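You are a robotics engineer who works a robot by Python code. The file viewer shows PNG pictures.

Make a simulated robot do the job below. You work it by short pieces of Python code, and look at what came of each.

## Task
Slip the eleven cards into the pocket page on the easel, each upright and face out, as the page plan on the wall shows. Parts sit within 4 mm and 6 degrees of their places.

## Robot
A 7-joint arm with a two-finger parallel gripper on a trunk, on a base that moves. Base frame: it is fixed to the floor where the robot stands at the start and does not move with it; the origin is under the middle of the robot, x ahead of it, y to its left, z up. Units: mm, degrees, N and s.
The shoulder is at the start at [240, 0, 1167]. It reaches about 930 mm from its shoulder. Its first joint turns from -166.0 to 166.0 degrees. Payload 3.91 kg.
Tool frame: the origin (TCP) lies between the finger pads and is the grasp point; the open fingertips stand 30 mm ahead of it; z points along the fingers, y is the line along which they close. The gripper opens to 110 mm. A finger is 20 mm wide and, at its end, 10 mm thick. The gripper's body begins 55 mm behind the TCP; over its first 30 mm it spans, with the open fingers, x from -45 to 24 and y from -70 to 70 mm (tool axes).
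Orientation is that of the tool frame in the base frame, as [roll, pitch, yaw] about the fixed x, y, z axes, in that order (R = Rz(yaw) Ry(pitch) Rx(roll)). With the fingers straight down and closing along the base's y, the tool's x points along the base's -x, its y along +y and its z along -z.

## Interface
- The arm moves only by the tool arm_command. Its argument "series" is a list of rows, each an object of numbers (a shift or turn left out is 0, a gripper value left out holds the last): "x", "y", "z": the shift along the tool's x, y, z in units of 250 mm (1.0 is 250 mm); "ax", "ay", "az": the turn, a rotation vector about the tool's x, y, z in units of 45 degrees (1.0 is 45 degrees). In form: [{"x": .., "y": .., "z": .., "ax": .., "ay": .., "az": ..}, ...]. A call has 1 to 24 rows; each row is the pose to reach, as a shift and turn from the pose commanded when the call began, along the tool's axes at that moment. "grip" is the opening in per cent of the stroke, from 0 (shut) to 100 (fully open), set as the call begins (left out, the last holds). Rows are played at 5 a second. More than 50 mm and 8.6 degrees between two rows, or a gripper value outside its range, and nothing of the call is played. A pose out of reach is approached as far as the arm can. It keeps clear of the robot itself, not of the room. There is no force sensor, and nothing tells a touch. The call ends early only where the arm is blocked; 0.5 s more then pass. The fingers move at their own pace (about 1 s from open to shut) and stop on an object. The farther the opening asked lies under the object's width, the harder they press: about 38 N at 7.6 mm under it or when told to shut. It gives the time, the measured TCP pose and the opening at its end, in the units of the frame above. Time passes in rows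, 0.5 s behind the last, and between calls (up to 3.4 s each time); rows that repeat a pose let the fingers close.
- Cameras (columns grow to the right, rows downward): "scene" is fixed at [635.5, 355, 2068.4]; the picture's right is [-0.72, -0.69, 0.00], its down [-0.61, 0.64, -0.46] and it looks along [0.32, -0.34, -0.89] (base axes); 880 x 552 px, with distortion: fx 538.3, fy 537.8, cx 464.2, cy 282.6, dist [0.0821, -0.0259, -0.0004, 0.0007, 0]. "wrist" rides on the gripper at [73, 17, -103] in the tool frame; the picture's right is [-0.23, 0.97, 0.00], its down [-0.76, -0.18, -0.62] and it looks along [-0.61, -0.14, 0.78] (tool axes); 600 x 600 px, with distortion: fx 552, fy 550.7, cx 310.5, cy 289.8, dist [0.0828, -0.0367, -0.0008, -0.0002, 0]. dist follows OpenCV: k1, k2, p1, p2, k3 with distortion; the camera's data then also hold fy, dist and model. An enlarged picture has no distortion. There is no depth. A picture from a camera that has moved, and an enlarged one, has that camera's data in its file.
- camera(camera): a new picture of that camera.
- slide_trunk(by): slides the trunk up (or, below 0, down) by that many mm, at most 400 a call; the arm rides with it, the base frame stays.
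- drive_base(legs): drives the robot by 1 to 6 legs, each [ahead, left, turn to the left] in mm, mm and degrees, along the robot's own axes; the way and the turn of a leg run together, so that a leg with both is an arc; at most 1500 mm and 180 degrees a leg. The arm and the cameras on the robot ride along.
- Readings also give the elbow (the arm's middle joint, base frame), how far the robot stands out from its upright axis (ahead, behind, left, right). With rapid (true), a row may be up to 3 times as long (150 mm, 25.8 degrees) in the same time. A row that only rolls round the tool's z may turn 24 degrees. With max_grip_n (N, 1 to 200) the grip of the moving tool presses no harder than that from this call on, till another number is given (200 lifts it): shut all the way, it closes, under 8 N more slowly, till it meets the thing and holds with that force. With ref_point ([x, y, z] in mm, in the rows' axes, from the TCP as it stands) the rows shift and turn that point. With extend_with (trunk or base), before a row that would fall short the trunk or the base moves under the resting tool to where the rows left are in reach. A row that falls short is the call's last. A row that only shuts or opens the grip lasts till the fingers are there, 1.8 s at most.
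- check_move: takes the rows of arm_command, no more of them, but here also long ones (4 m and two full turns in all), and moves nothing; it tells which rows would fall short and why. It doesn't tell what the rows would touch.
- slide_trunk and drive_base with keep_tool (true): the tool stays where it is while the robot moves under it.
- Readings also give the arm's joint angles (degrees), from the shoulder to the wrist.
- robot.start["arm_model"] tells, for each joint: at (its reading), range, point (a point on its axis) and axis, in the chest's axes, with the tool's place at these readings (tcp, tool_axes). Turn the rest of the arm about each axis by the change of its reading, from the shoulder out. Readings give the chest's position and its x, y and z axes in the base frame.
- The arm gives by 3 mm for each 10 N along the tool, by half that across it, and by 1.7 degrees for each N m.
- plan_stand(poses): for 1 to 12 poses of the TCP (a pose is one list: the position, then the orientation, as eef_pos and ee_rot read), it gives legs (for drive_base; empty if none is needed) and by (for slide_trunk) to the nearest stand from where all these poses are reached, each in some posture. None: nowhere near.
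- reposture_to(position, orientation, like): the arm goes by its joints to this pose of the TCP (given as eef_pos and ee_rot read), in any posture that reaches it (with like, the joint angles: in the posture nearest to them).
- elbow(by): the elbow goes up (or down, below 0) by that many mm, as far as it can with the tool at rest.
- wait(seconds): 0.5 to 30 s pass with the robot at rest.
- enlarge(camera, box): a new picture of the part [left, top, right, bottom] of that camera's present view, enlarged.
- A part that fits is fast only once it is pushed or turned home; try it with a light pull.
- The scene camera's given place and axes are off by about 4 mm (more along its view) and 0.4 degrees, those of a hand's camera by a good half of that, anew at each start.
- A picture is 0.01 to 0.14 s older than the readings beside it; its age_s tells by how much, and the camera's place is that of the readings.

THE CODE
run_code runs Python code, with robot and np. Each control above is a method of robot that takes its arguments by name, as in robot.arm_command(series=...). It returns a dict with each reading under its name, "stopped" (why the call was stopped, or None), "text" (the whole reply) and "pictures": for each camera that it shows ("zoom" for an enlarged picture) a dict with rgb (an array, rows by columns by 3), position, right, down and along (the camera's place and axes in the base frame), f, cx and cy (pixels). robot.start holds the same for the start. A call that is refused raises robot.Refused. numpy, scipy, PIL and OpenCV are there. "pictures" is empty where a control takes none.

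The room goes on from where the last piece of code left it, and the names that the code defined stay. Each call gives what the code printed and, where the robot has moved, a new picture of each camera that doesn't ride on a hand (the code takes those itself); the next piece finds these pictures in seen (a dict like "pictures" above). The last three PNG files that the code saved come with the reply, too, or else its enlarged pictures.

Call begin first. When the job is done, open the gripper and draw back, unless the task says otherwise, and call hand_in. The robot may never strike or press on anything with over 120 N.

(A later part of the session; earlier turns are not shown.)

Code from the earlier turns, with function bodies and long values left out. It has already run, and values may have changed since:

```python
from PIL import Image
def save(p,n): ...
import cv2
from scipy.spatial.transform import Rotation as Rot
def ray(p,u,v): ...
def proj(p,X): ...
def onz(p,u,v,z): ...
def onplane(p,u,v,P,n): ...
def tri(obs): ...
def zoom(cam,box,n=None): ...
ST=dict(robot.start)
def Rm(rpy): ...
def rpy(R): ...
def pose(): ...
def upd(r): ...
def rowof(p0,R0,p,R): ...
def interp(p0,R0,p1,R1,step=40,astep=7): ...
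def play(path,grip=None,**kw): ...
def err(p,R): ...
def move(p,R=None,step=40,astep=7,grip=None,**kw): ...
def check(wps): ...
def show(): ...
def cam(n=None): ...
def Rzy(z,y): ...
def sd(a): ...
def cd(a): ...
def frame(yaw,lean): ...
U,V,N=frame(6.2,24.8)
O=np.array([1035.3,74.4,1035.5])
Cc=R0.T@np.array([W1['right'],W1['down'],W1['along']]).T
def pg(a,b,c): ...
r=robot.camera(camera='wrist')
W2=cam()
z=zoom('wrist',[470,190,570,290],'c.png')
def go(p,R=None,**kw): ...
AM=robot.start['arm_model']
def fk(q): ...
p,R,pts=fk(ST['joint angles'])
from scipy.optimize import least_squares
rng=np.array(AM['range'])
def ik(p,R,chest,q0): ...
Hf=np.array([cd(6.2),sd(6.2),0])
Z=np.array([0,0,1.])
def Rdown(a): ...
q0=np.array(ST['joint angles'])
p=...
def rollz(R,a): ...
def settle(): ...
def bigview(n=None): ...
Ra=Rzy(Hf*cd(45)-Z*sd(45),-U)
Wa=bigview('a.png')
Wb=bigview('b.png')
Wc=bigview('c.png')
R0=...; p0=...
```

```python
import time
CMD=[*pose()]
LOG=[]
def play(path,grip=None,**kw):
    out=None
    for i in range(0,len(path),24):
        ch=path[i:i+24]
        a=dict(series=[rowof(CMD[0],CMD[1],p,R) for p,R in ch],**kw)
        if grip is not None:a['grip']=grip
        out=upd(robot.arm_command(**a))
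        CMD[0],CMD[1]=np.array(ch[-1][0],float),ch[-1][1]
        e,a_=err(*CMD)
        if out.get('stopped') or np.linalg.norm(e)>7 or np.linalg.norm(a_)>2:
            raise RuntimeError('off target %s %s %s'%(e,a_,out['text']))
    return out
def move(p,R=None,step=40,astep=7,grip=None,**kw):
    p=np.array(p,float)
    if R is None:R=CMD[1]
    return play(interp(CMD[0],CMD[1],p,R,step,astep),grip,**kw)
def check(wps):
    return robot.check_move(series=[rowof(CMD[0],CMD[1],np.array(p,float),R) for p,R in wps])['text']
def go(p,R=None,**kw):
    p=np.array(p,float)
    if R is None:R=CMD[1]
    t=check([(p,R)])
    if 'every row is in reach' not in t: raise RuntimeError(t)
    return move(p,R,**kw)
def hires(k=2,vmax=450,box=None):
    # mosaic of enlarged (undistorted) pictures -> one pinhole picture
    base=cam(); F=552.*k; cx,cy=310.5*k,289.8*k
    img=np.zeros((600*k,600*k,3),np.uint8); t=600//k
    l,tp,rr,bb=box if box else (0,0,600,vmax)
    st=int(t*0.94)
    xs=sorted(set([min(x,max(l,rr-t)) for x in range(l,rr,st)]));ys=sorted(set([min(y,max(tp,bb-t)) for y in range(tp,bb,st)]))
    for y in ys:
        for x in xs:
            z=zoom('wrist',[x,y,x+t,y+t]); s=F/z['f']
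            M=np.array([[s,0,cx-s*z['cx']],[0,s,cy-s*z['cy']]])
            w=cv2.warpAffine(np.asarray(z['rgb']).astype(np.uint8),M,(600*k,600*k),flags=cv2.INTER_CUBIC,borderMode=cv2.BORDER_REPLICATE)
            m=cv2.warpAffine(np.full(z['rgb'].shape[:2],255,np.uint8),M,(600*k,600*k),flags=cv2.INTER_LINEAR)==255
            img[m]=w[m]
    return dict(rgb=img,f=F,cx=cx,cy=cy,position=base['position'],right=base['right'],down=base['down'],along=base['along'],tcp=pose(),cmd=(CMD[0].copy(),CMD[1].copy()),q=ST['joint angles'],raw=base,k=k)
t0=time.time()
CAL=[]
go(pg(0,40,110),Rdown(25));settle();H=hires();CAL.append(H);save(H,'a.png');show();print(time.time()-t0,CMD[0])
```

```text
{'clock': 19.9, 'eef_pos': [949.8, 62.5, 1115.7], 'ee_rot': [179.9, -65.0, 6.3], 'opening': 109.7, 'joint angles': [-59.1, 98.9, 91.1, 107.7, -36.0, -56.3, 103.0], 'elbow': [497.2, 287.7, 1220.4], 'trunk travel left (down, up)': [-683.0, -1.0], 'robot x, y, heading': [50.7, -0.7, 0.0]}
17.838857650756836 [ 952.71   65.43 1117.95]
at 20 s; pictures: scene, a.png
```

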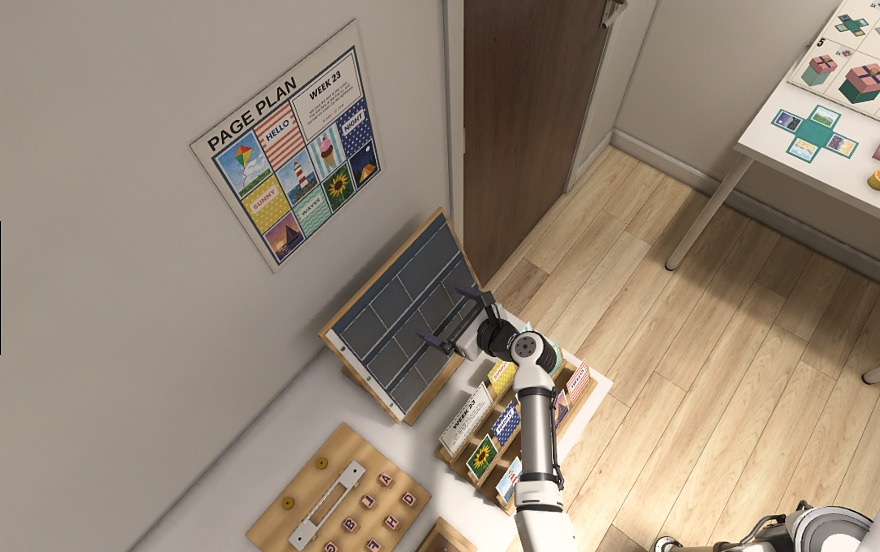

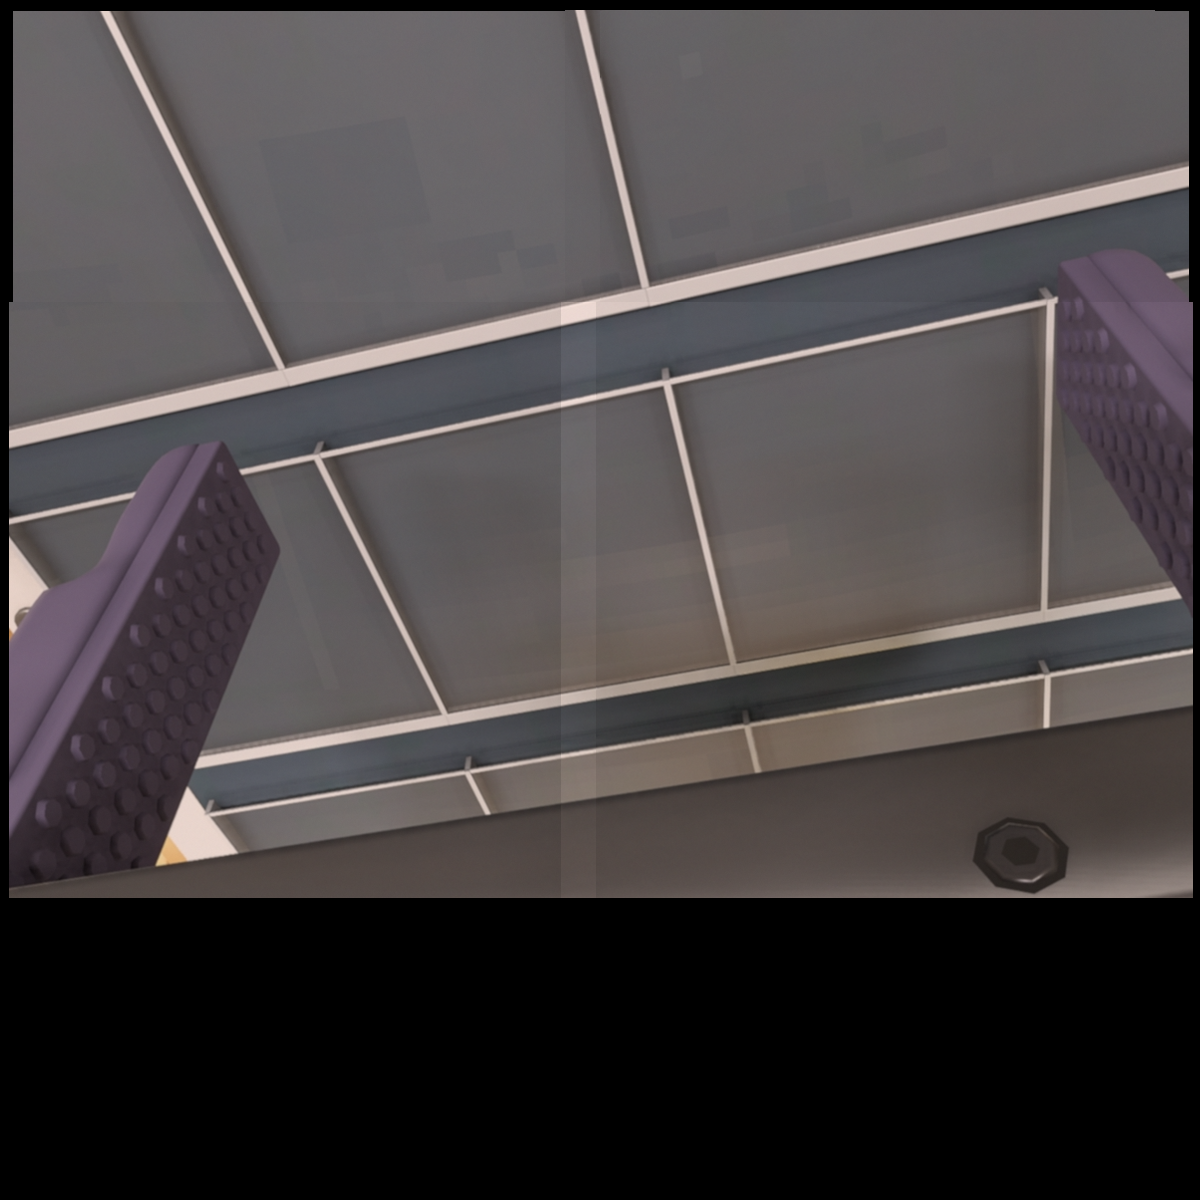

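```python
def hires(k=2,tiles=None):
    base=cam(); F=552.*k; cx,cy=310.5*k,289.8*k
    img=np.zeros((int(460*k),int(600*k),3),np.uint8)
    if tiles is None: tiles=[(0,0,316),(284,0,316),(0,140,316),(284,140,316)]
    for x,y,t in tiles:
        z=zoom('wrist',[x,y,x+t,y+t]); s=F/z['f']
        M=np.array([[s,0,cx-s*z['cx']],[0,s,cy-s*z['cy']]])
        w=cv2.warpAffine(np.asarray(z['rgb']).astype(np.uint8),M,img.shape[1::-1],flags=cv2.INTER_CUBIC,borderMode=cv2.BORDER_REPLICATE)
        m=cv2.warpAffine(np.full(z['rgb'].shape[:2],255,np.uint8),M,img.shape[1::-1],flags=cv2.INTER_LINEAR)==255
        img[m]=w[m]
    return dict(rgb=img,f=F,cx=cx,cy=cy,position=base['position'],right=base['right'],down=base['down'],along=base['along'],tcp=pose(),cmd=(CMD[0].copy(),CMD[1].copy()),q=ST['joint angles'],raw=base,k=k)
def rw(ax,a): return Rot.from_rotvec(np.array(ax,float)*np.radians(a)).as_matrix()
vs=[(pg(-80,110,110),Rdown(25)),(pg(80,130,100),Rdown(35)),(pg(70,20,100),Rdown(42)),(pg(-70,0,100),rollz(Rdown(35),-60)),(pg(0,40,130),rollz(Rdown(35),-130)),(pg(20,60,170),Rdown(15))]
for p,R in vs:
    go(p,R);settle();H=hires();CAL.append(H);print(ST['joint angles'],*err(*CMD))
im=np.vstack([np.hstack([cv2.resize(CAL[1+2*i+j]['rgb'],None,fx=.5,fy=.5,interpolation=cv2.INTER_AREA) for j in range(2)]) for i in range(3)]);Image.fromarray(im).save('a.png')
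```

```text
[-64.5, 105.1, 88.1, 97.8, -51.2, -45.7, 116.7] [ 1.46  1.63 -1.7 ] [ 0.04  0.   -0.01]
[-42.2, 109.3, 88.6, 86.3, -62.4, -60.6, 117.1] [-0.5  -0.05 -1.84] [0.11 0.01 0.16]
[-46.8, 104.4, 93.2, 97.7, -59.4, -61.8, 110.4] [0.15 2.91 0.5 ] [-0.01  0.1   0.  ]
[-65.1, 86.5, 83.6, 104.4, -45.9, -60.0, 65.5] [-0.71  1.99  0.05] [-0.03 -0.03 -0.04]
[-52.8, 73.9, 65.5, 106.5, -37.9, -80.8, 3.3] [0.86 1.17 0.54] [-0.03 -0.09 -0.16]
[-62.4, 108.0, 93.6, 119.0, -24.9, -59.0, 85.5] [0.66 1.47 1.17] [-0.21 -0.02  0.13]
at 36 s; pictures: scene, a.png
```

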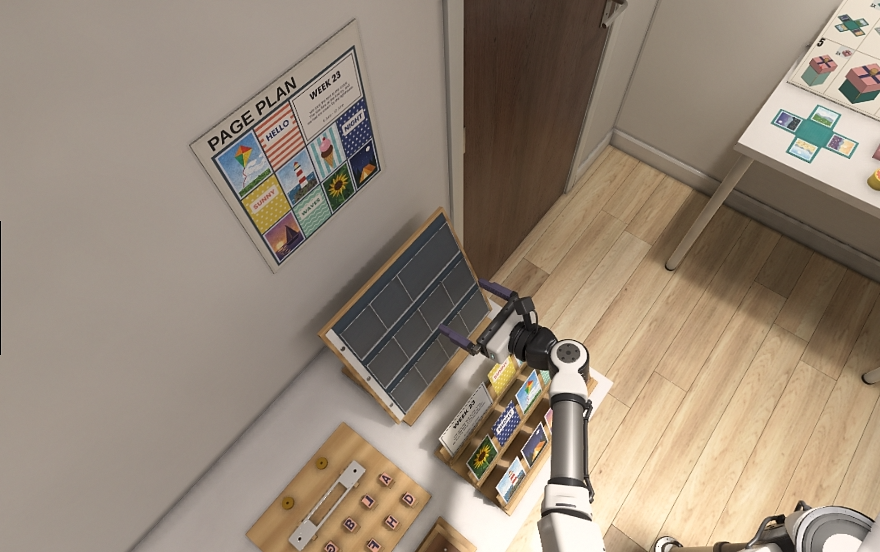

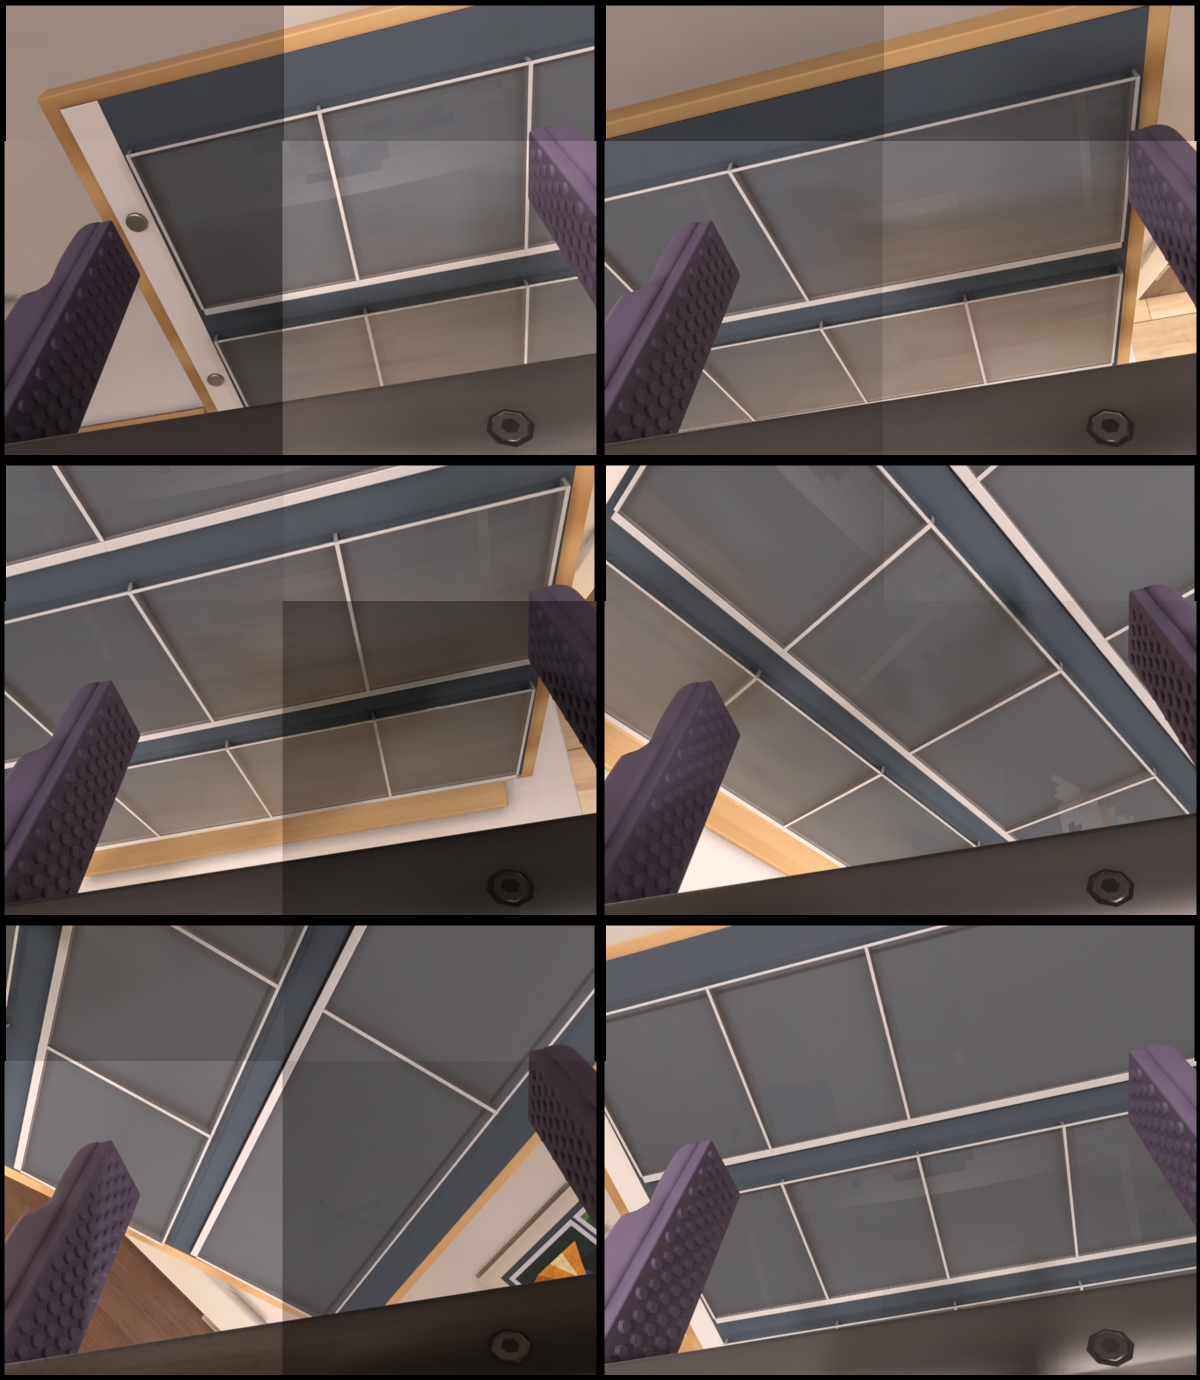

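```python
from scipy.ndimage import map_coordinates
def gray(H): 
    if 'g' not in H: H['g']=np.asarray(H['rgb']).astype(np.float32).min(2)
    return H['g']
MASK=np.ones((920,1200),np.uint8)
cv2.fillPoly(MASK,[np.array([(0,580),(90,550),(150,430),(235,425),(295,550),(170,875),(0,900)]),np.array([(1045,250),(1140,235),(1200,290),(1200,650),(1045,410)]),np.array([(0,875),(1200,690),(1200,920),(0,920)])],0)
MASK[:25]=0;MASK[:,:25]=0;MASK[:,-25:]=0
def pin(H,Rc,tc,X):
    Y=(X-tc)@Rc; return np.c_[H['f']*Y[:,0]/Y[:,2]+H['cx'],H['f']*Y[:,1]/Y[:,2]+H['cy']]
# page model g=[pu,pv,h,w,hb,wb]; samples: (kind,row,i,s)
SM=[]
for j in range(3):
    for i in range(5):
        if (j,i)!=(0,3):
            for s in np.linspace(.1,.9,7):SM.append((0,j,i,s))
    for i in range(4):
        for s in np.linspace(.12,.88,5):SM.append((1,j,i,s));SM.append((2,j,i,s))
SM=np.array(SM)
def model(g,S):
    pu,pv,w,hb,wb=g;k,j,i,s=S.T
    a=(i-2+(k>0)*s)*pu;b=(1-j)*pv-np.where(k==0,s*88,np.where(k==2,hb,0));c=-np.where(k==0,s*w,np.where(k==2,wb,0))
    D=np.where((k==0)[:,None],np.array([0,-88,-w])/88,np.array([1.,0,0]))
    return np.c_[a,b,c],D
def ridges(H,Rc,tc,g,win,mask=MASK,S=SM):
    X,D=model(g,S);uv=pin(H,Rc,tc,X);uv2=pin(H,Rc,tc,X+D);G=gray(H);out=[];k=H['k']
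    for n_,(p,q) in enumerate(zip(uv,uv2)):
        x,y=int(p[0]*2/k),int(p[1]*2/k)
        if not(0<=x<1200 and 0<=y<920) or not mask[y,x]:continue
        t=(q-p)/np.linalg.norm(q-p);nn=np.array([-t[1],t[0]])
        w_=win+(10 if S[n_,0]==2 else 4)*k/2
        s=np.arange(-w_,w_+.01,.25)
        pr=np.mean([map_coordinates(G,[p[1]+s*nn[1]+e*t[1],p[0]+s*nn[0]+e*t[0]],order=1) for e in(-3,-1.5,0,1.5,3)],0)
        m=pr.argmax();lo=np.percentile(pr,15)
        if pr[m]<1.35*lo+8:continue
        th=lo+.6*(pr[m]-lo);a=m;b=m
        while a>0 and pr[a]>th:a-=1
        while b<len(s)-1 and pr[b]>th:b+=1
        if a==0 or b==len(s)-1:continue
        sa=s[a]+.25*(th-pr[a])/(pr[a+1]-pr[a]);sb=s[b]-.25*(th-pr[b])/(pr[b-1]-pr[b])
        out.append((n_,*(p+nn*(sa+sb)/2),sb-sa))
    return np.array(out)
def lres(H,Rc,tc,g,ob,S=SM):
    X,D=model(g,S[ob[:,0].astype(int)]);p=pin(H,Rc,tc,X);q=pin(H,Rc,tc,X+D);t=q-p;t/=np.linalg.norm(t,axis=1)[:,None];d=ob[:,1:3]-p
    return (-t[:,1]*d[:,0]+t[:,0]*d[:,1])*2/H['k']
def rv(x):return Rot.from_rotvec(np.radians(x)).as_matrix()
def camR(H):
    u,s,vt=np.linalg.svd(np.array([H['right'],H['down'],H['along']]).T);return u@vt
def pnp(H,Rc,tc,g,wins=(16,8,4),mask=MASK):
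    for win in wins:
        ob=ridges(H,Rc,tc,g,win*H['k']/2,mask)
        s=least_squares(lambda x:np.r_[lres(H,rv(x[3:])@Rc,tc+x[:3],g,ob),x[:3]*.05,x[3:]*.2],np.zeros(6),loss='cauchy',f_scale=max(.7,win/5))
        Rc,tc=rv(s.x[3:])@Rc,tc+s.x[:3]
    return Rc,tc,ob,lres(H,Rc,tc,g,ob)
G0=np.array([79.6,108,3,89,3]);PR=np.array([U,V,N]).T
for H in CAL:
    Rc,tc,ob,res=pnp(H,PR.T@camR(H),PR.T@(H['position']-O),G0,(22,12,6));H['pc']=(Rc,tc);H['ob']=ob
    print(len(ob),np.median(abs(res)),tc-PR.T@(H['position']-O))
for it in range(3):
    def f(x):
        g=np.r_[G0[0],x[:4]]
        return np.concatenate([lres(H,rv(x[7+6*i:10+6*i])@H['pc'][0],H['pc'][1]+x[4+6*i:7+6*i],g,H['ob']) for i,H in enumerate(CAL)])
    s=least_squares(f,np.r_[G0[1:],np.zeros(6*len(CAL))],loss='cauchy',f_scale=.7);x=s.x;G0=np.r_[G0[0],x[:4]]
    print(G0,np.median(abs(s.fun)))
    for i,H in enumerate(CAL):
        H['pc']=(rv(x[7+6*i:10+6*i])@H['pc'][0],H['pc'][1]+x[4+6*i:7+6*i]);H['ob']=ridges(H,*H['pc'],G0,5)
Cnom=camR(dict(right=Cc[:,0],down=Cc[:,1],along=Cc[:,2]));Tnom=np.array([73,17,-103.])
def handeye(src):
    def f(x,pr=False):
        Rp=rv(x[3:6])@PR;Op=O+x[:3];Rh=rv(x[9:12])@Cnom;th=Tnom+x[6:9];out=[]
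        for H in CAL:
            if src=='cam': R=camR(H)@Cnom.T;p=H['position']-R@Tnom
            else: p,R=H[src]
            e=np.r_[Op+Rp@H['pc'][1]*x[12]-(p+R@th),Rot.from_matrix(Rp@H['pc'][0]@(R@Rh).T).as_rotvec(degrees=True)*6]
            if pr:print('   ',e[:3],e[3:]/6)
            out.append(e)
        return np.r_[np.concatenate(out),x[6:9]/4,x[9:12]*2]
    s=least_squares(f,np.r_[np.zeros(12),1]);print(src,s.x,s.x[12]*G0[0]);f(s.x,True);return s.x
HE={k:handeye(k) for k in('cam','tcp','cmd')}
```

```text
93 0.5057692462914605 [-5.45  3.46 -5.73]
61 0.3120413861737883 [-3.04  5.39 -5.85]
78 0.4256177716307523 [-4.57  2.33 -4.78]
111 0.2107688344293458 [-5.47  2.03 -5.42]
88 0.2880009594210645 [-2.91  1.56 -5.07]
69 0.5499024125277777 [-1.87 -1.04 -3.68]
89 0.2564433226236097 [-5.34  4.24 -4.56]
[ 79.6  107.11   3.36  88.65   2.97] 0.05124165413734781
[ 79.6  107.12   3.36  88.65   2.97] 0.051058458598600955
[ 79.6  107.12   3.36  88.65   2.97] 0.0511718528159197
cam [-3.32 -2.27 -0.59 -0.15  0.16  0.4   1.7  -2.05  0.72 -0.03  0.1  -0.22  1.01] 80.24624903401086
    [-0.24  0.57 -0.72] [ 0.02  0.02 -0.09]
    [ 0.38 -0.4   1.06] [-0.03 -0.04  0.13]
    [-0.18 -0.31  0.09] [-0.03  0.03 -0.01]
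    [ 0.26  0.39 -0.23] [-0.03  0.01 -0.09]
    [-0.08 -0.69  0.15] [ 0.02 -0.01 -0.02]
    [ 0.21  0.24 -0.44] [-0.03  0.02  0.04]
    [-0.35  0.2   0.1 ] [ 0.02 -0.    0.07]
tcp [-1.68 -2.04 -0.49  0.    0.19  0.29  1.84 -1.86  1.87  0.04  0.12 -0.01  1.01] 80.0738921492453
    [ 0.81 -0.24  0.5 ] [-0.03 -0.01 -0.04]
    [ 0.48  0.28 -1.23] [-0.01  0.03 -0.02]
    [-0.7  -1.    0.27] [0.04 0.03 0.13]
    [ 0.65  0.71 -0.3 ] [-0.07 -0.   -0.02]
    [-0.85 -0.31  0.1 ] [ 0.09 -0.02  0.03]
    [ 0.24  0.2  -0.06] [ 0.02 -0.01 -0.05]
    [-0.63  0.36  0.71] [-0.02 -0.03 -0.  ]
cmd [-3.81 -0.76  1.98  0.18  0.14  0.16  1.26 -1.42 -0.61 -0.03  0.2   0.21  1.  ] 79.57888731842839
    [-1.15 -1.18 -1.19] [-0.07  0.01 -0.  ]
    [-0.03 -0.13  0.9 ] [-0.05  0.05  0.02]
    [-0.16  1.29  1.56] [-0.04  0.04  0.03]
    [ 0.56 -0.01 -1.11] [-0.   -0.07  0.05]
    [ 0.74 -0.94  0.41] [0.08 0.05 0.03]
    [ 0.05  0.15 -0.71] [-0.01  0.01  0.01]
    [-0.01  0.82  0.14] [ 0.16  0.01 -0.13]
at 36 s; pictures: none, as the robot has not moved
```

```python
sc=80.2/G0[0];G0=G0*sc
for H in CAL:H['pc']=(H['pc'][0],H['pc'][1]*sc)
x=HE['cam'];PR=rv(x[3:6])@PR;O=O+x[:3];U,V,N=PR.T;Th=np.array([74.7,15.1,-102.0]);Rh=rv([0,0.11,-0.1])@Cnom
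print(G0,O,U,V,N,np.degrees(np.arcsin(N[2])),np.degrees(np.arctan2(-N[1],-N[0])))
def crop(H,c,r,s,marks=[],n=None):
    x0,y0=c[0]-r,c[1]-r
    M=np.array([[s,0,-x0*s],[0,s,-y0*s]],float);im=cv2.warpAffine(np.asarray(H['rgb']).astype(np.uint8),M,(int(2*r*s),int(2*r*s)),flags=cv2.INTER_CUBIC)
    for m in marks: cv2.circle(im,(int((m[0]-x0)*s*16),int((m[1]-y0)*s*16)),24,(255,0,0),-1,cv2.LINE_AA,4)
    if n:Image.fromarray(im).save(n)
    return im
ims=[]
for h,(a,b) in [(0,(80.2,0)),(1,(-160.4,107.9)),(2,(160.4,107.9)),(3,(160.4,0)),(3,(0,0)),(4,(0,0))]:
    H=CAL[h];X=np.array([[a+da,b+.6,-c] for c in (0,2,4,6,8) for da in(-.8,.8)]);uv=pin(H,*H['pc'],X);ims.append(crop(H,uv.mean(0),25,8,uv))
Image.fromarray(np.vstack([np.hstack(ims[:3]),np.hstack(ims[3:])])).save('a.png')
for H in CAL[:4]:
    ob=H['ob'];S=SM[ob[:,0].astype(int)];X,D=model(G0,S);z=((X-H['pc'][1])@H['pc'][0])[:,2];w=ob[:,3]*z/H['f'];print([np.median(w[S[:,0]==k]) for k in range(3)])
```

```text
[ 80.2  107.93   3.39  89.32   2.99] [1031.98   72.13 1034.91] [ 0.11 -0.99  0.  ] [0.42 0.05 0.91] [-0.9  -0.1   0.42] 24.980822581056152 6.535107696211864
[np.float64(1.4805492875558026), np.float64(1.1353000087578957), np.float64(3.0743900613536193)]
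[np.float64(1.496284787562698), np.float64(1.1916682267985523), np.float64(3.2163607815242345)]
[np.float64(1.4145147322433675), np.float64(1.1195269899798048), np.float64(2.8335055634614905)]
[np.float64(1.4069405897079286), np.float64(1.1302854382142469), np.float64(2.6757434796912465)]
at 36 s; pictures: a.png
```

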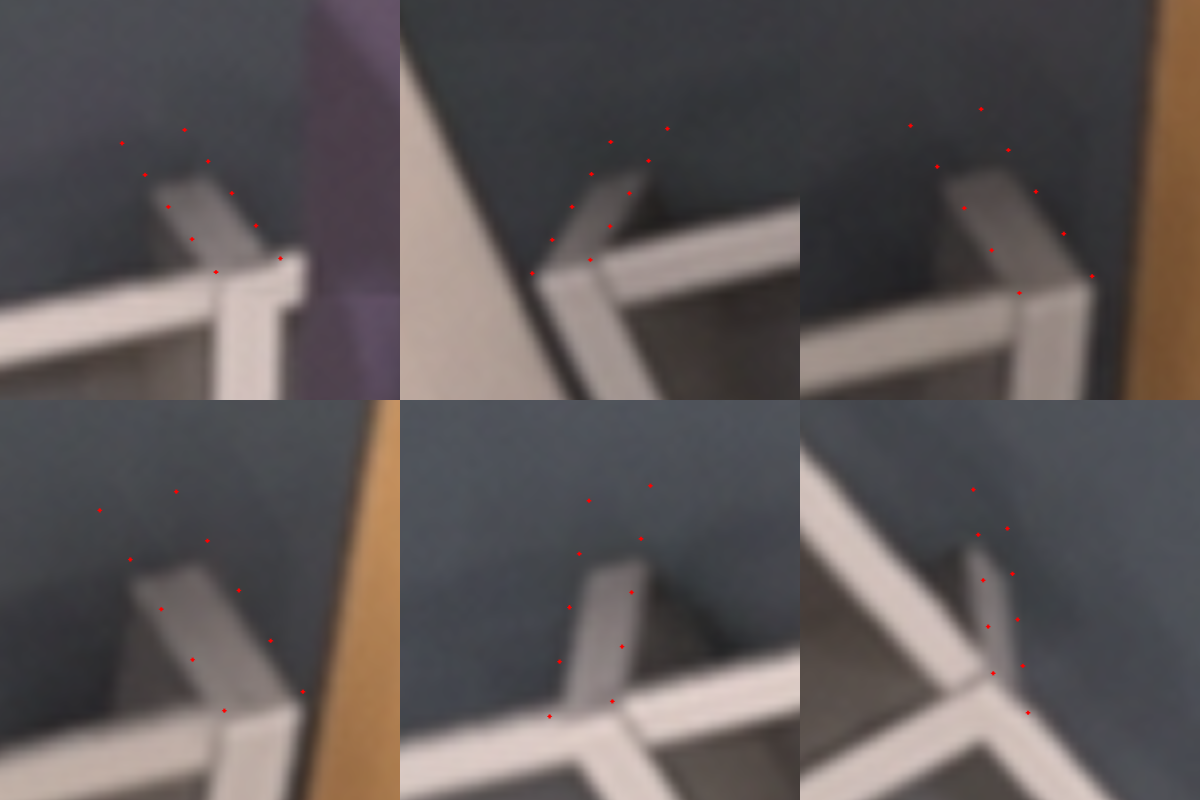

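```python
Hf=np.array([cd(6.5),sd(6.5),0]);U=np.array([sd(6.5),-cd(6.5),0]);V=Hf*sd(25)+Z*cd(25);N=np.cross(U,V);PR=np.array([U,V,N]).T
def wcam(H):
    # camera data corrected by the calibrated mount
    R=camR(H)@Cnom.T;p=H['position']-R@Tnom
    Rc=R@Rh;return dict(H,position=p+R@Th,right=Rc[:,0],down=Rc[:,1],along=Rc[:,2])
RK=[]
for p,R in [([740,150,1040],Rdown(35)),([690,170,1010],Rdown(42)),([740,-70,1040],Rdown(40))]:
    go(p,R);settle();H=wcam(hires());RK.append(H);print(ST['joint angles'],ST['elbow'],*err(*CMD))
for H,n in zip(RK,'abc'):save(H,n+'.png')
```

```text
[-91.9, 109.4, 100.4, 140.1, -33.6, -47.5, 92.3] [312.5, 341.7, 1282.9] [0.5 3.6 2.1] [-0.17 -0.02 -0.25]
[-99.9, 109.9, 102.5, 143.2, -40.0, -43.2, 100.8] [263.5, 341.8, 1284.3] [ 1.1 -0.2  3.4] [-0.12 -0.11  0.05]
[-52.9, 107.2, 95.9, 140.3, -46.3, -80.8, 75.9] [521.5, 254.1, 1271.3] [-1.1  1.1  1.6] [-0.09 -0.31  0.05]
at 41 s; pictures: scene, a.png, b.png, c.png
```

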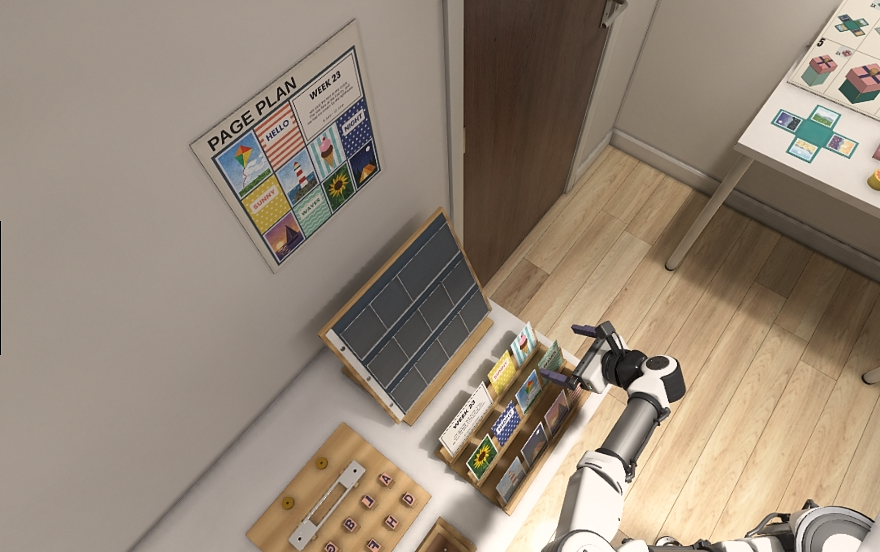

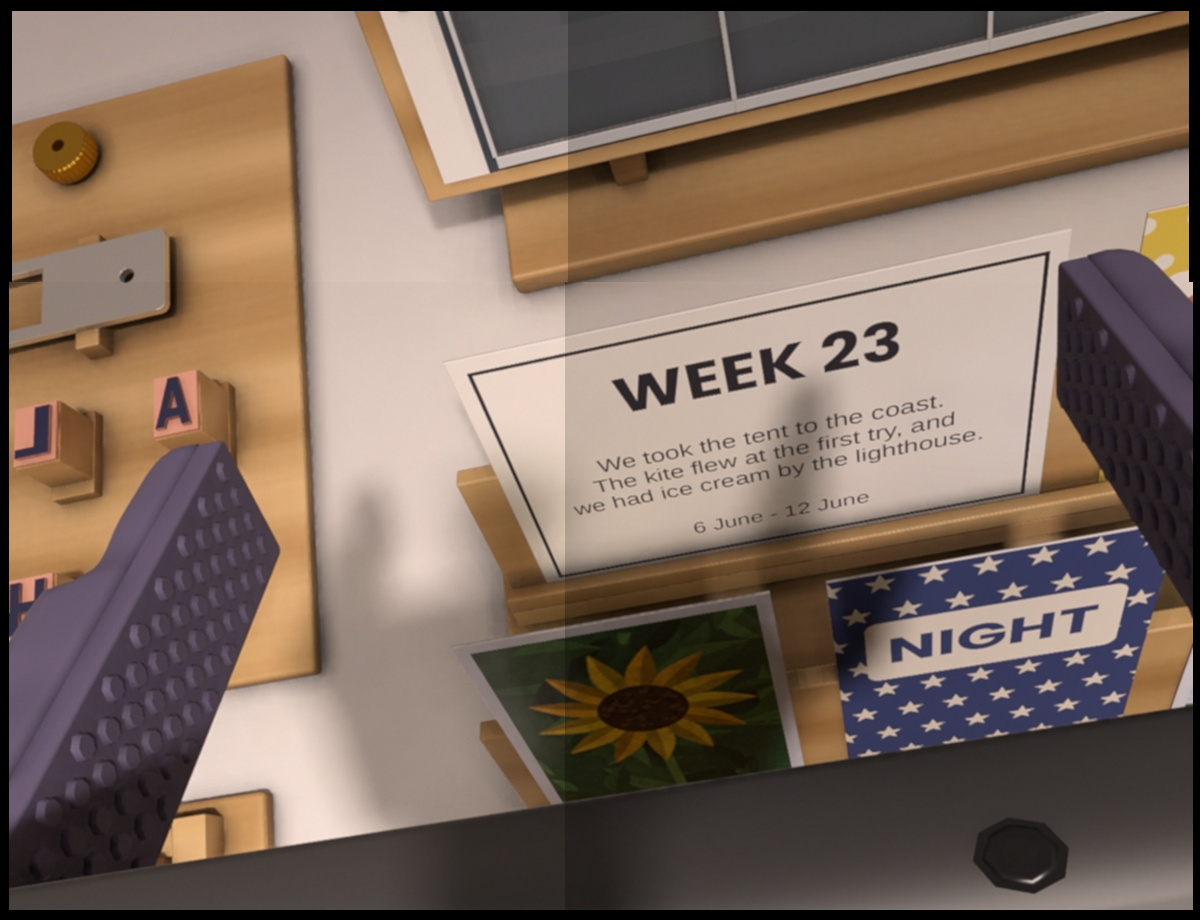

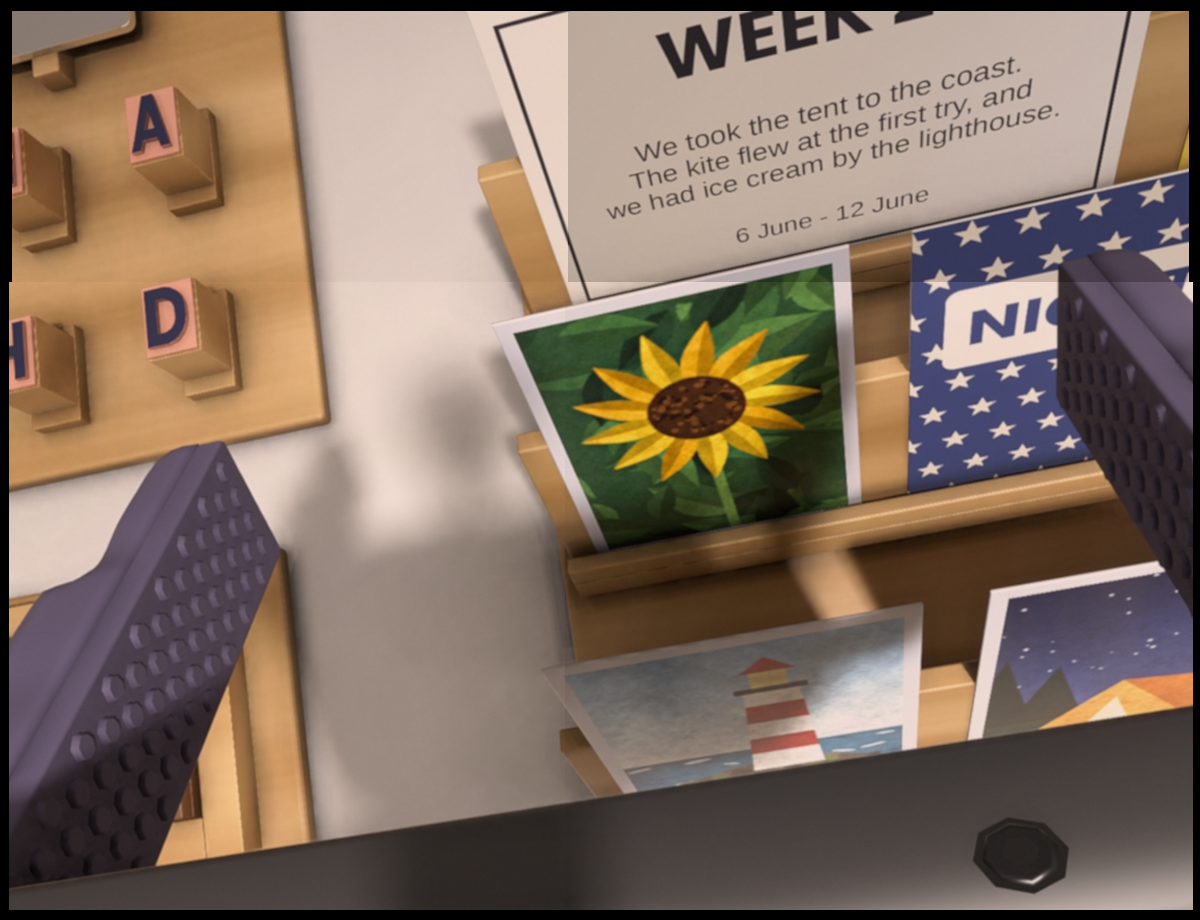

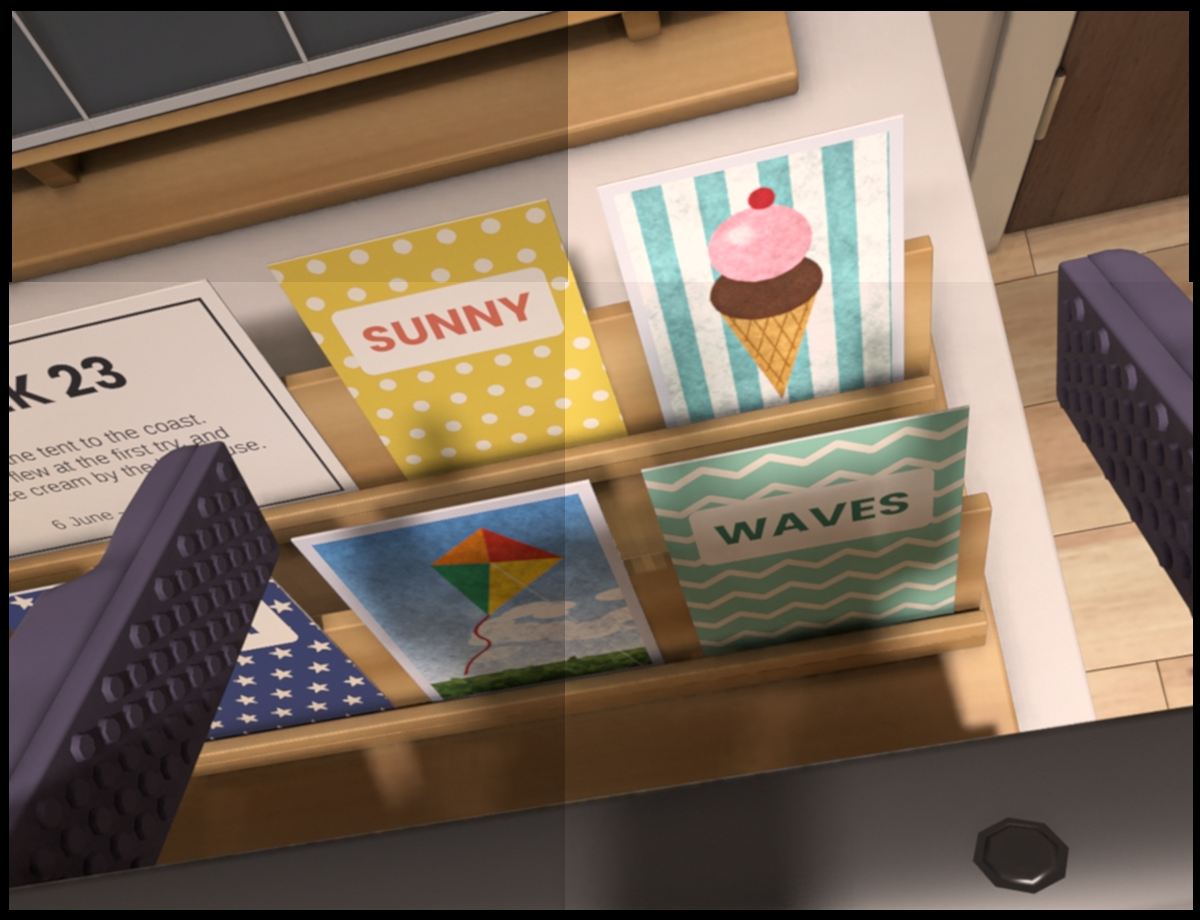

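```python
A,B,C=RK
for nm,o in [('W TR',[(A,1071,230),(C,206,280)]),('SUN TL',[(A,1147,211),(C,267,265)]),('SF TL',[(A,453,647),(B,493,324)]),('SF TR',[(A,769,591),(B,848,244)]),('NI TL',[(A,826,580),(B,912,232)])]:
    print(nm,tri(o))
for z in (908,911,914):
  print('z',z)
  for nm,H,a,b in [('W',A,(445,362),(1071,230)),('SF',A,(453,647),(769,591)),('SF',B,(493,324),(848,244)),('LH',B,(542,669),(923,603)),('SUN',C,(267,265),(548,199)),('ICE',C,(598,186),(903,115)),('KITE',C,(291,538),(589,479)),('WAV',C,(642,470),(969,406))]:
    p,q=onz(H,*a,z),onz(H,*b,z);m=(p+q)/2;d=q-p;print(' ',nm,m,'w %.1f yaw %.1f'%(np.linalg.norm(d),np.degrees(np.arctan2(d[0],-d[1]))),'h %.1f u %.1f'%(m@Hf,m@U))
def edge_dir(H,a,b,c,d):
    n1=np.cross(ray(H,*a)[1],ray(H,*b)[1]);n2=np.cross(ray(H,*c)[1],ray(H,*d)[1]);v=np.cross(n1,n2);v/=np.linalg.norm(v)*np.sign(v[2]);return v,np.degrees(np.arctan2(v@Hf,v[2]))
print(edge_dir(A,(445,362),(546,582),(1071,230),(1040,493)),edge_dir(B,(493,324),(597,552),(848,244),(862,502)),edge_dir(C,(642,470),(702,655),(969,406),(954,612)),edge_dir(C,(598,186),(664,424),(903,115),(904,381)))
def tcam(H): return dict(f=H['f'],cx=H['cx'],cy=H['cy'],position=Th,right=Rh[:,0],down=Rh[:,1],along=Rh[:,2])
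T=tcam(A);ey=np.array([0,1.,0])
for uv,y in [((221,442),-55),((280,550),-55),((1059,264),55),((1058,398),55),((157,864),-55),((10,780),-55)]:print(uv,onplane(T,*uv,ey*y,ey))
for uv in [(221,442),(195,445),(170,452),(1059,264),(1090,256),(1130,251)]:print(uv,onz(T,*uv,30))
```

```text
W TR (array([848.14,  62.62, 913.79]), [0.8, 0.8])
SUN TL (array([850.56,  45.49, 913.79]), [1.05, 1.05])
SF TL (array([757.2 , 213.13, 912.3 ]), [0.32, 0.32])
SF TR (array([766.5 , 137.98, 911.31]), [0.39, 0.39])
NI TL (array([769.07, 124.86, 908.15]), [0.26, 0.26])
z 908
  W [843.68 139.95 908.  ] w 158.8 yaw 6.5 h 854.1 u -43.5
  SF [762.64 176.06 908.  ] w 77.1 yaw 6.8 h 777.7 u -88.6
  SF [763.73 176.37 908.  ] w 77.1 yaw 6.8 h 778.8 u -88.8
  LH [687.96 167.66 908.  ] w 77.3 yaw 6.5 h 702.5 u -88.7
  SUN [856.96   9.59 908.  ] w 77.8 yaw 6.5 h 852.5 u 87.5
  ICE [867.41 -80.46 908.  ] w 77.0 yaw 6.3 h 852.7 u 178.1
  KITE [781.62   1.08 908.  ] w 77.7 yaw 6.6 h 776.7 u 87.4
  WAV [791.55 -89.02 908.  ] w 77.3 yaw 6.5 h 776.4 u 178.0
z 911
  W [841.94 139.78 911.  ] w 156.9 yaw 6.5 h 852.4 u -43.6
  SF [761.87 175.46 911.  ] w 76.1 yaw 6.8 h 776.8 u -88.1
  SF [762.39 176.04 911.  ] w 76.0 yaw 6.8 h 777.4 u -88.6
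  LH [687.65 167.46 911.  ] w 76.3 yaw 6.5 h 702.2 u -88.5
  SUN [855.24   8.44 911.  ] w 76.9 yaw 6.5 h 850.7 u 88.4
  ICE [865.56 -80.55 911.  ] w 76.1 yaw 6.3 h 850.9 u 178.0
  KITE [780.79   0.02 911.  ] w 76.8 yaw 6.6 h 775.8 u 88.4
  WAV [790.61 -89.   911.  ] w 76.4 yaw 6.5 h 775.4 u 177.9
z 914
  W [840.2  139.62 914.  ] w 155.0 yaw 6.5 h 850.6 u -43.6
  SF [761.11 174.86 914.  ] w 75.2 yaw 6.8 h 776.0 u -87.6
  SF [761.05 175.72 914.  ] w 75.0 yaw 6.8 h 776.1 u -88.4
  LH [687.34 167.26 914.  ] w 75.2 yaw 6.5 h 701.9 u -88.4
  SUN [853.52   7.28 914.  ] w 75.9 yaw 6.5 h 848.9 u 89.4
  ICE [863.72 -80.64 914.  ] w 75.1 yaw 6.3 h 849.0 u 177.9
  KITE [779.96  -1.03 914.  ] w 75.9 yaw 6.6 h 774.8 u 89.3
  WAV [789.66 -88.99 914.  ] w 75.5 yaw 6.5 h 774.5 u 177.8
(array([0.36, 0.04, 0.93]), np.float64(20.988329494063727)) (array([0.36, 0.04, 0.93]), np.float64(21.066836757127117)) (array([0.37, 0.04, 0.93]), np.float64(21.666260808460223)) (array([0.38, 0.04, 0.92]), np.float64(22.390427789645493))
(221, 442) [ 10.71 -55.    26.2 ]
(280, 550) [ -8.31 -55.    26.6 ]
(1059, 264) [10.55 55.   26.81]
(1058, 398) [-8.08 55.   26.36]
(157, 864) [ -8.7  -55.   -28.62]
(10, 780) [ 13.61 -55.   -35.92]
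(221, 442) [  8.81 -57.08  30.  ]
(195, 445) [  9.19 -60.82  30.  ]
(170, 452) [  8.93 -64.75  30.  ]
(1059, 264) [ 8.96 55.99 30.  ]
(1090, 256) [ 9.15 59.72 30.  ]
(1130, 251) [ 8.69 64.51 30.  ]
at 41 s; pictures: none, as the robot has not moved
```

```python
def grip(mm,n=2,**kw):
    return upd(robot.arm_command(series=[dict(x=0)]*n,grip=float(mm/110*100),**kw))
def zt(box,n=None):
    z=dict(zoom('wrist',box,n));return z
grip(76,5);settle();print(ST['opening']);F76=hires();save(F76,'a.png')
grip(20,6);settle();print(ST['opening']);F20=hires();save(F20,'b.png')
```

```text
75.9
20.1
at 46 s; pictures: scene, a.png, b.png
```

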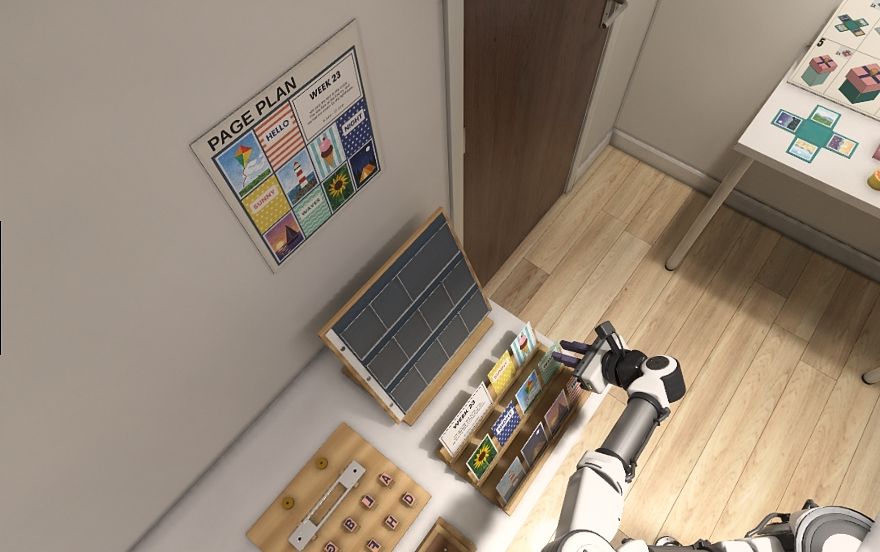

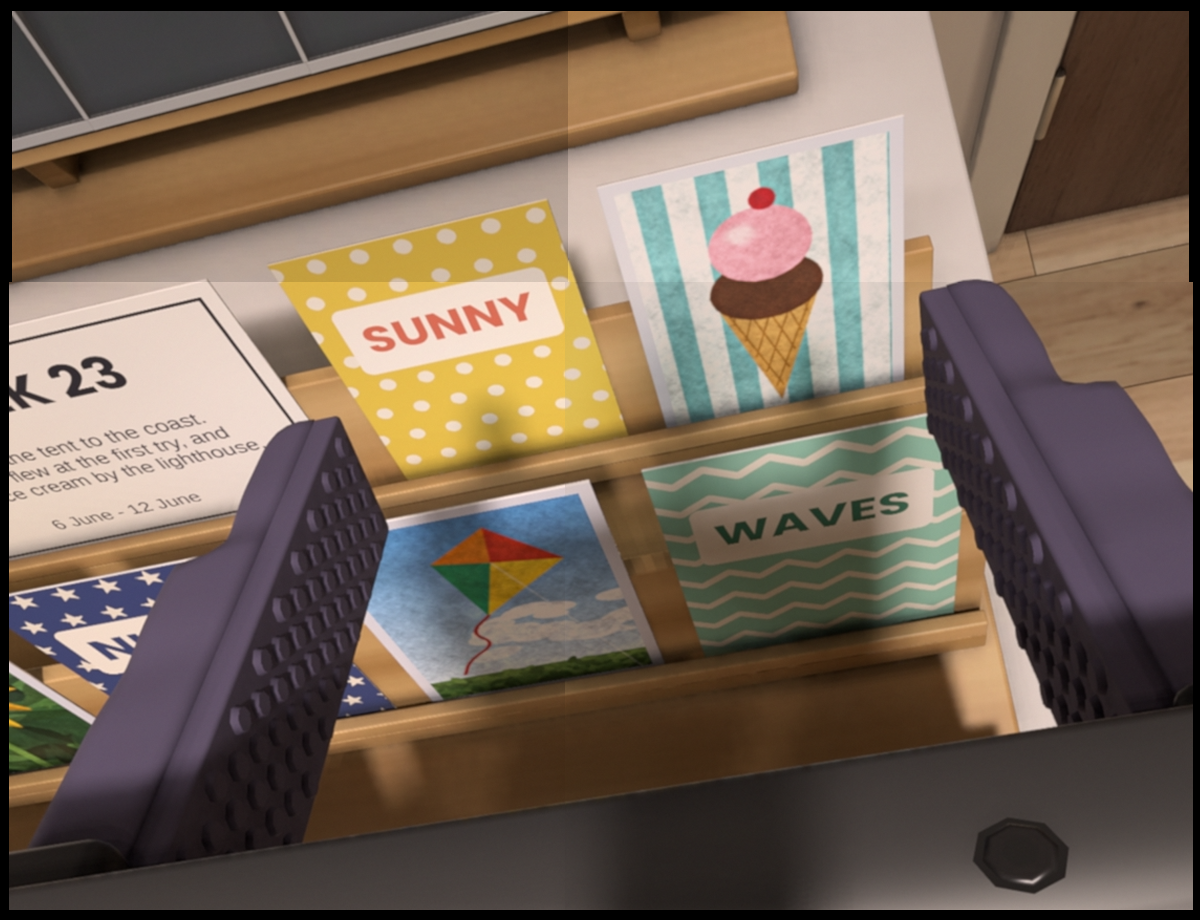

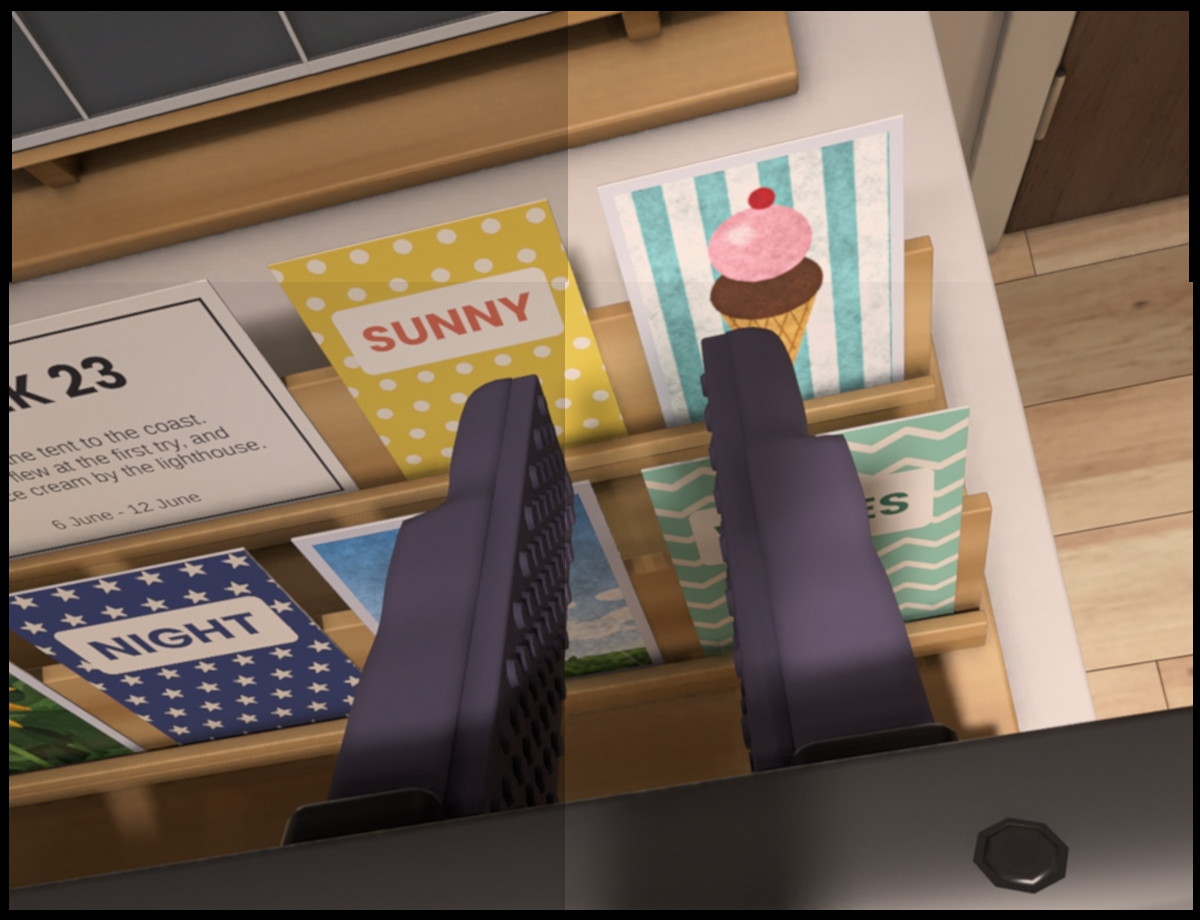

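```python
def sh(y): return dict(T,position=Th-np.array([0,y,0]))
print('LU',tri([(sh(-109.7/2),221,442),(sh(-75.9/2),338,417),(sh(-20.1/2),538,375)]))
print('LL',tri([(sh(-109.7/2),280,550),(sh(-75.9/2),387,525)]))
print('RU',tri([(sh(109.7/2),1059,264),(sh(75.9/2),920,294),(sh(20.1/2),702,340)]))
print('RL',tri([(sh(109.7/2),1058,398),(sh(75.9/2),927,424)]))
print('Lout',tri([(sh(-75.9/2),277,434),(sh(-20.1/2),472,392)]),'Rout',tri([(sh(75.9/2),994,286),(sh(20.1/2),776,333)]))
print(onz(C,245,548,911.3)@U)
ROWH=[702.2,776.5,851.5];ZT=911.3;LEAN=21.5
Vc=Hf*sd(LEAN)+Z*cd(LEAN);Nc=np.cross(U,Vc)
RG=Rdown(LEAN+19)
def rackpt(row,u): return Hf*ROWH[row]+U*u+Z*ZT
def grasp_pose(top,s=16,zt=24.5,R=RG): return top-Vc*s-R[:,2]*zt
for u in(-88.5,1,88,178):
    p=grasp_pose(rackpt(0,u));print(p,check([(p+Vc*60,RG),(p-RG[:,2]*25,RG),(p,RG)]))
for a in (-120,-40):
    R=Rdown(25+19-12);p=pg(a,108+95,15)-R[:,2]*25;print(p,check([(p,R)]))
```

```text
LU (array([10.1 , -0.8 , 27.46]), [0.04, 0.06, 0.02])
LL (array([-9.29, -1.2 , 28.66]), [0.3, 0.3])
RU (array([ 9.44,  0.78, 28.93]), [0.06, 0.05, 0.03])
RL (array([-7.58, -0.11, 25.52]), [0.03, 0.03])
Lout (array([  9.1 , -10.25,  28.43]), [0.06, 0.06]) Rout (array([ 7.29, 10.33, 30.93]), [0.07, 0.07])
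37.670806259017766
[663.33 164.65 912.32] would fall short: row 2 (row 2: joint 4 at its end (1 is at the shoulder); short by 7.0 mm and 0.0 degrees; another posture of the arm reaches the last pose; with extend_with the robot looks for a place from which the rows are in reach)
[673.46  75.72 912.32] would fall short: row 1, 2, 3 (row 1: joint 4 at its end (1 is at the shoulder); short by 64.0 mm and 0.0 degrees; the last pose is in reach with the trunk moved by -300.0 mm; with extend_with the robot looks for a place from which the rows are in reach)
[683.31 -10.72 912.32] would fall short: row 2 (row 2: joint 4 at its end (1 is at the shoulder); short by 57.0 mm and 0.0 degrees; the last pose is in reach with the trunk moved by -250.0 mm; with extend_with the robot looks for a place from which the rows are in reach)
[ 693.5  -100.14  912.32] every row is in reach
[1069.06  197.13 1238.48] every row is in reach
[1078.12  117.64 1238.48] every row is in reach
at 46 s; pictures: scene
```

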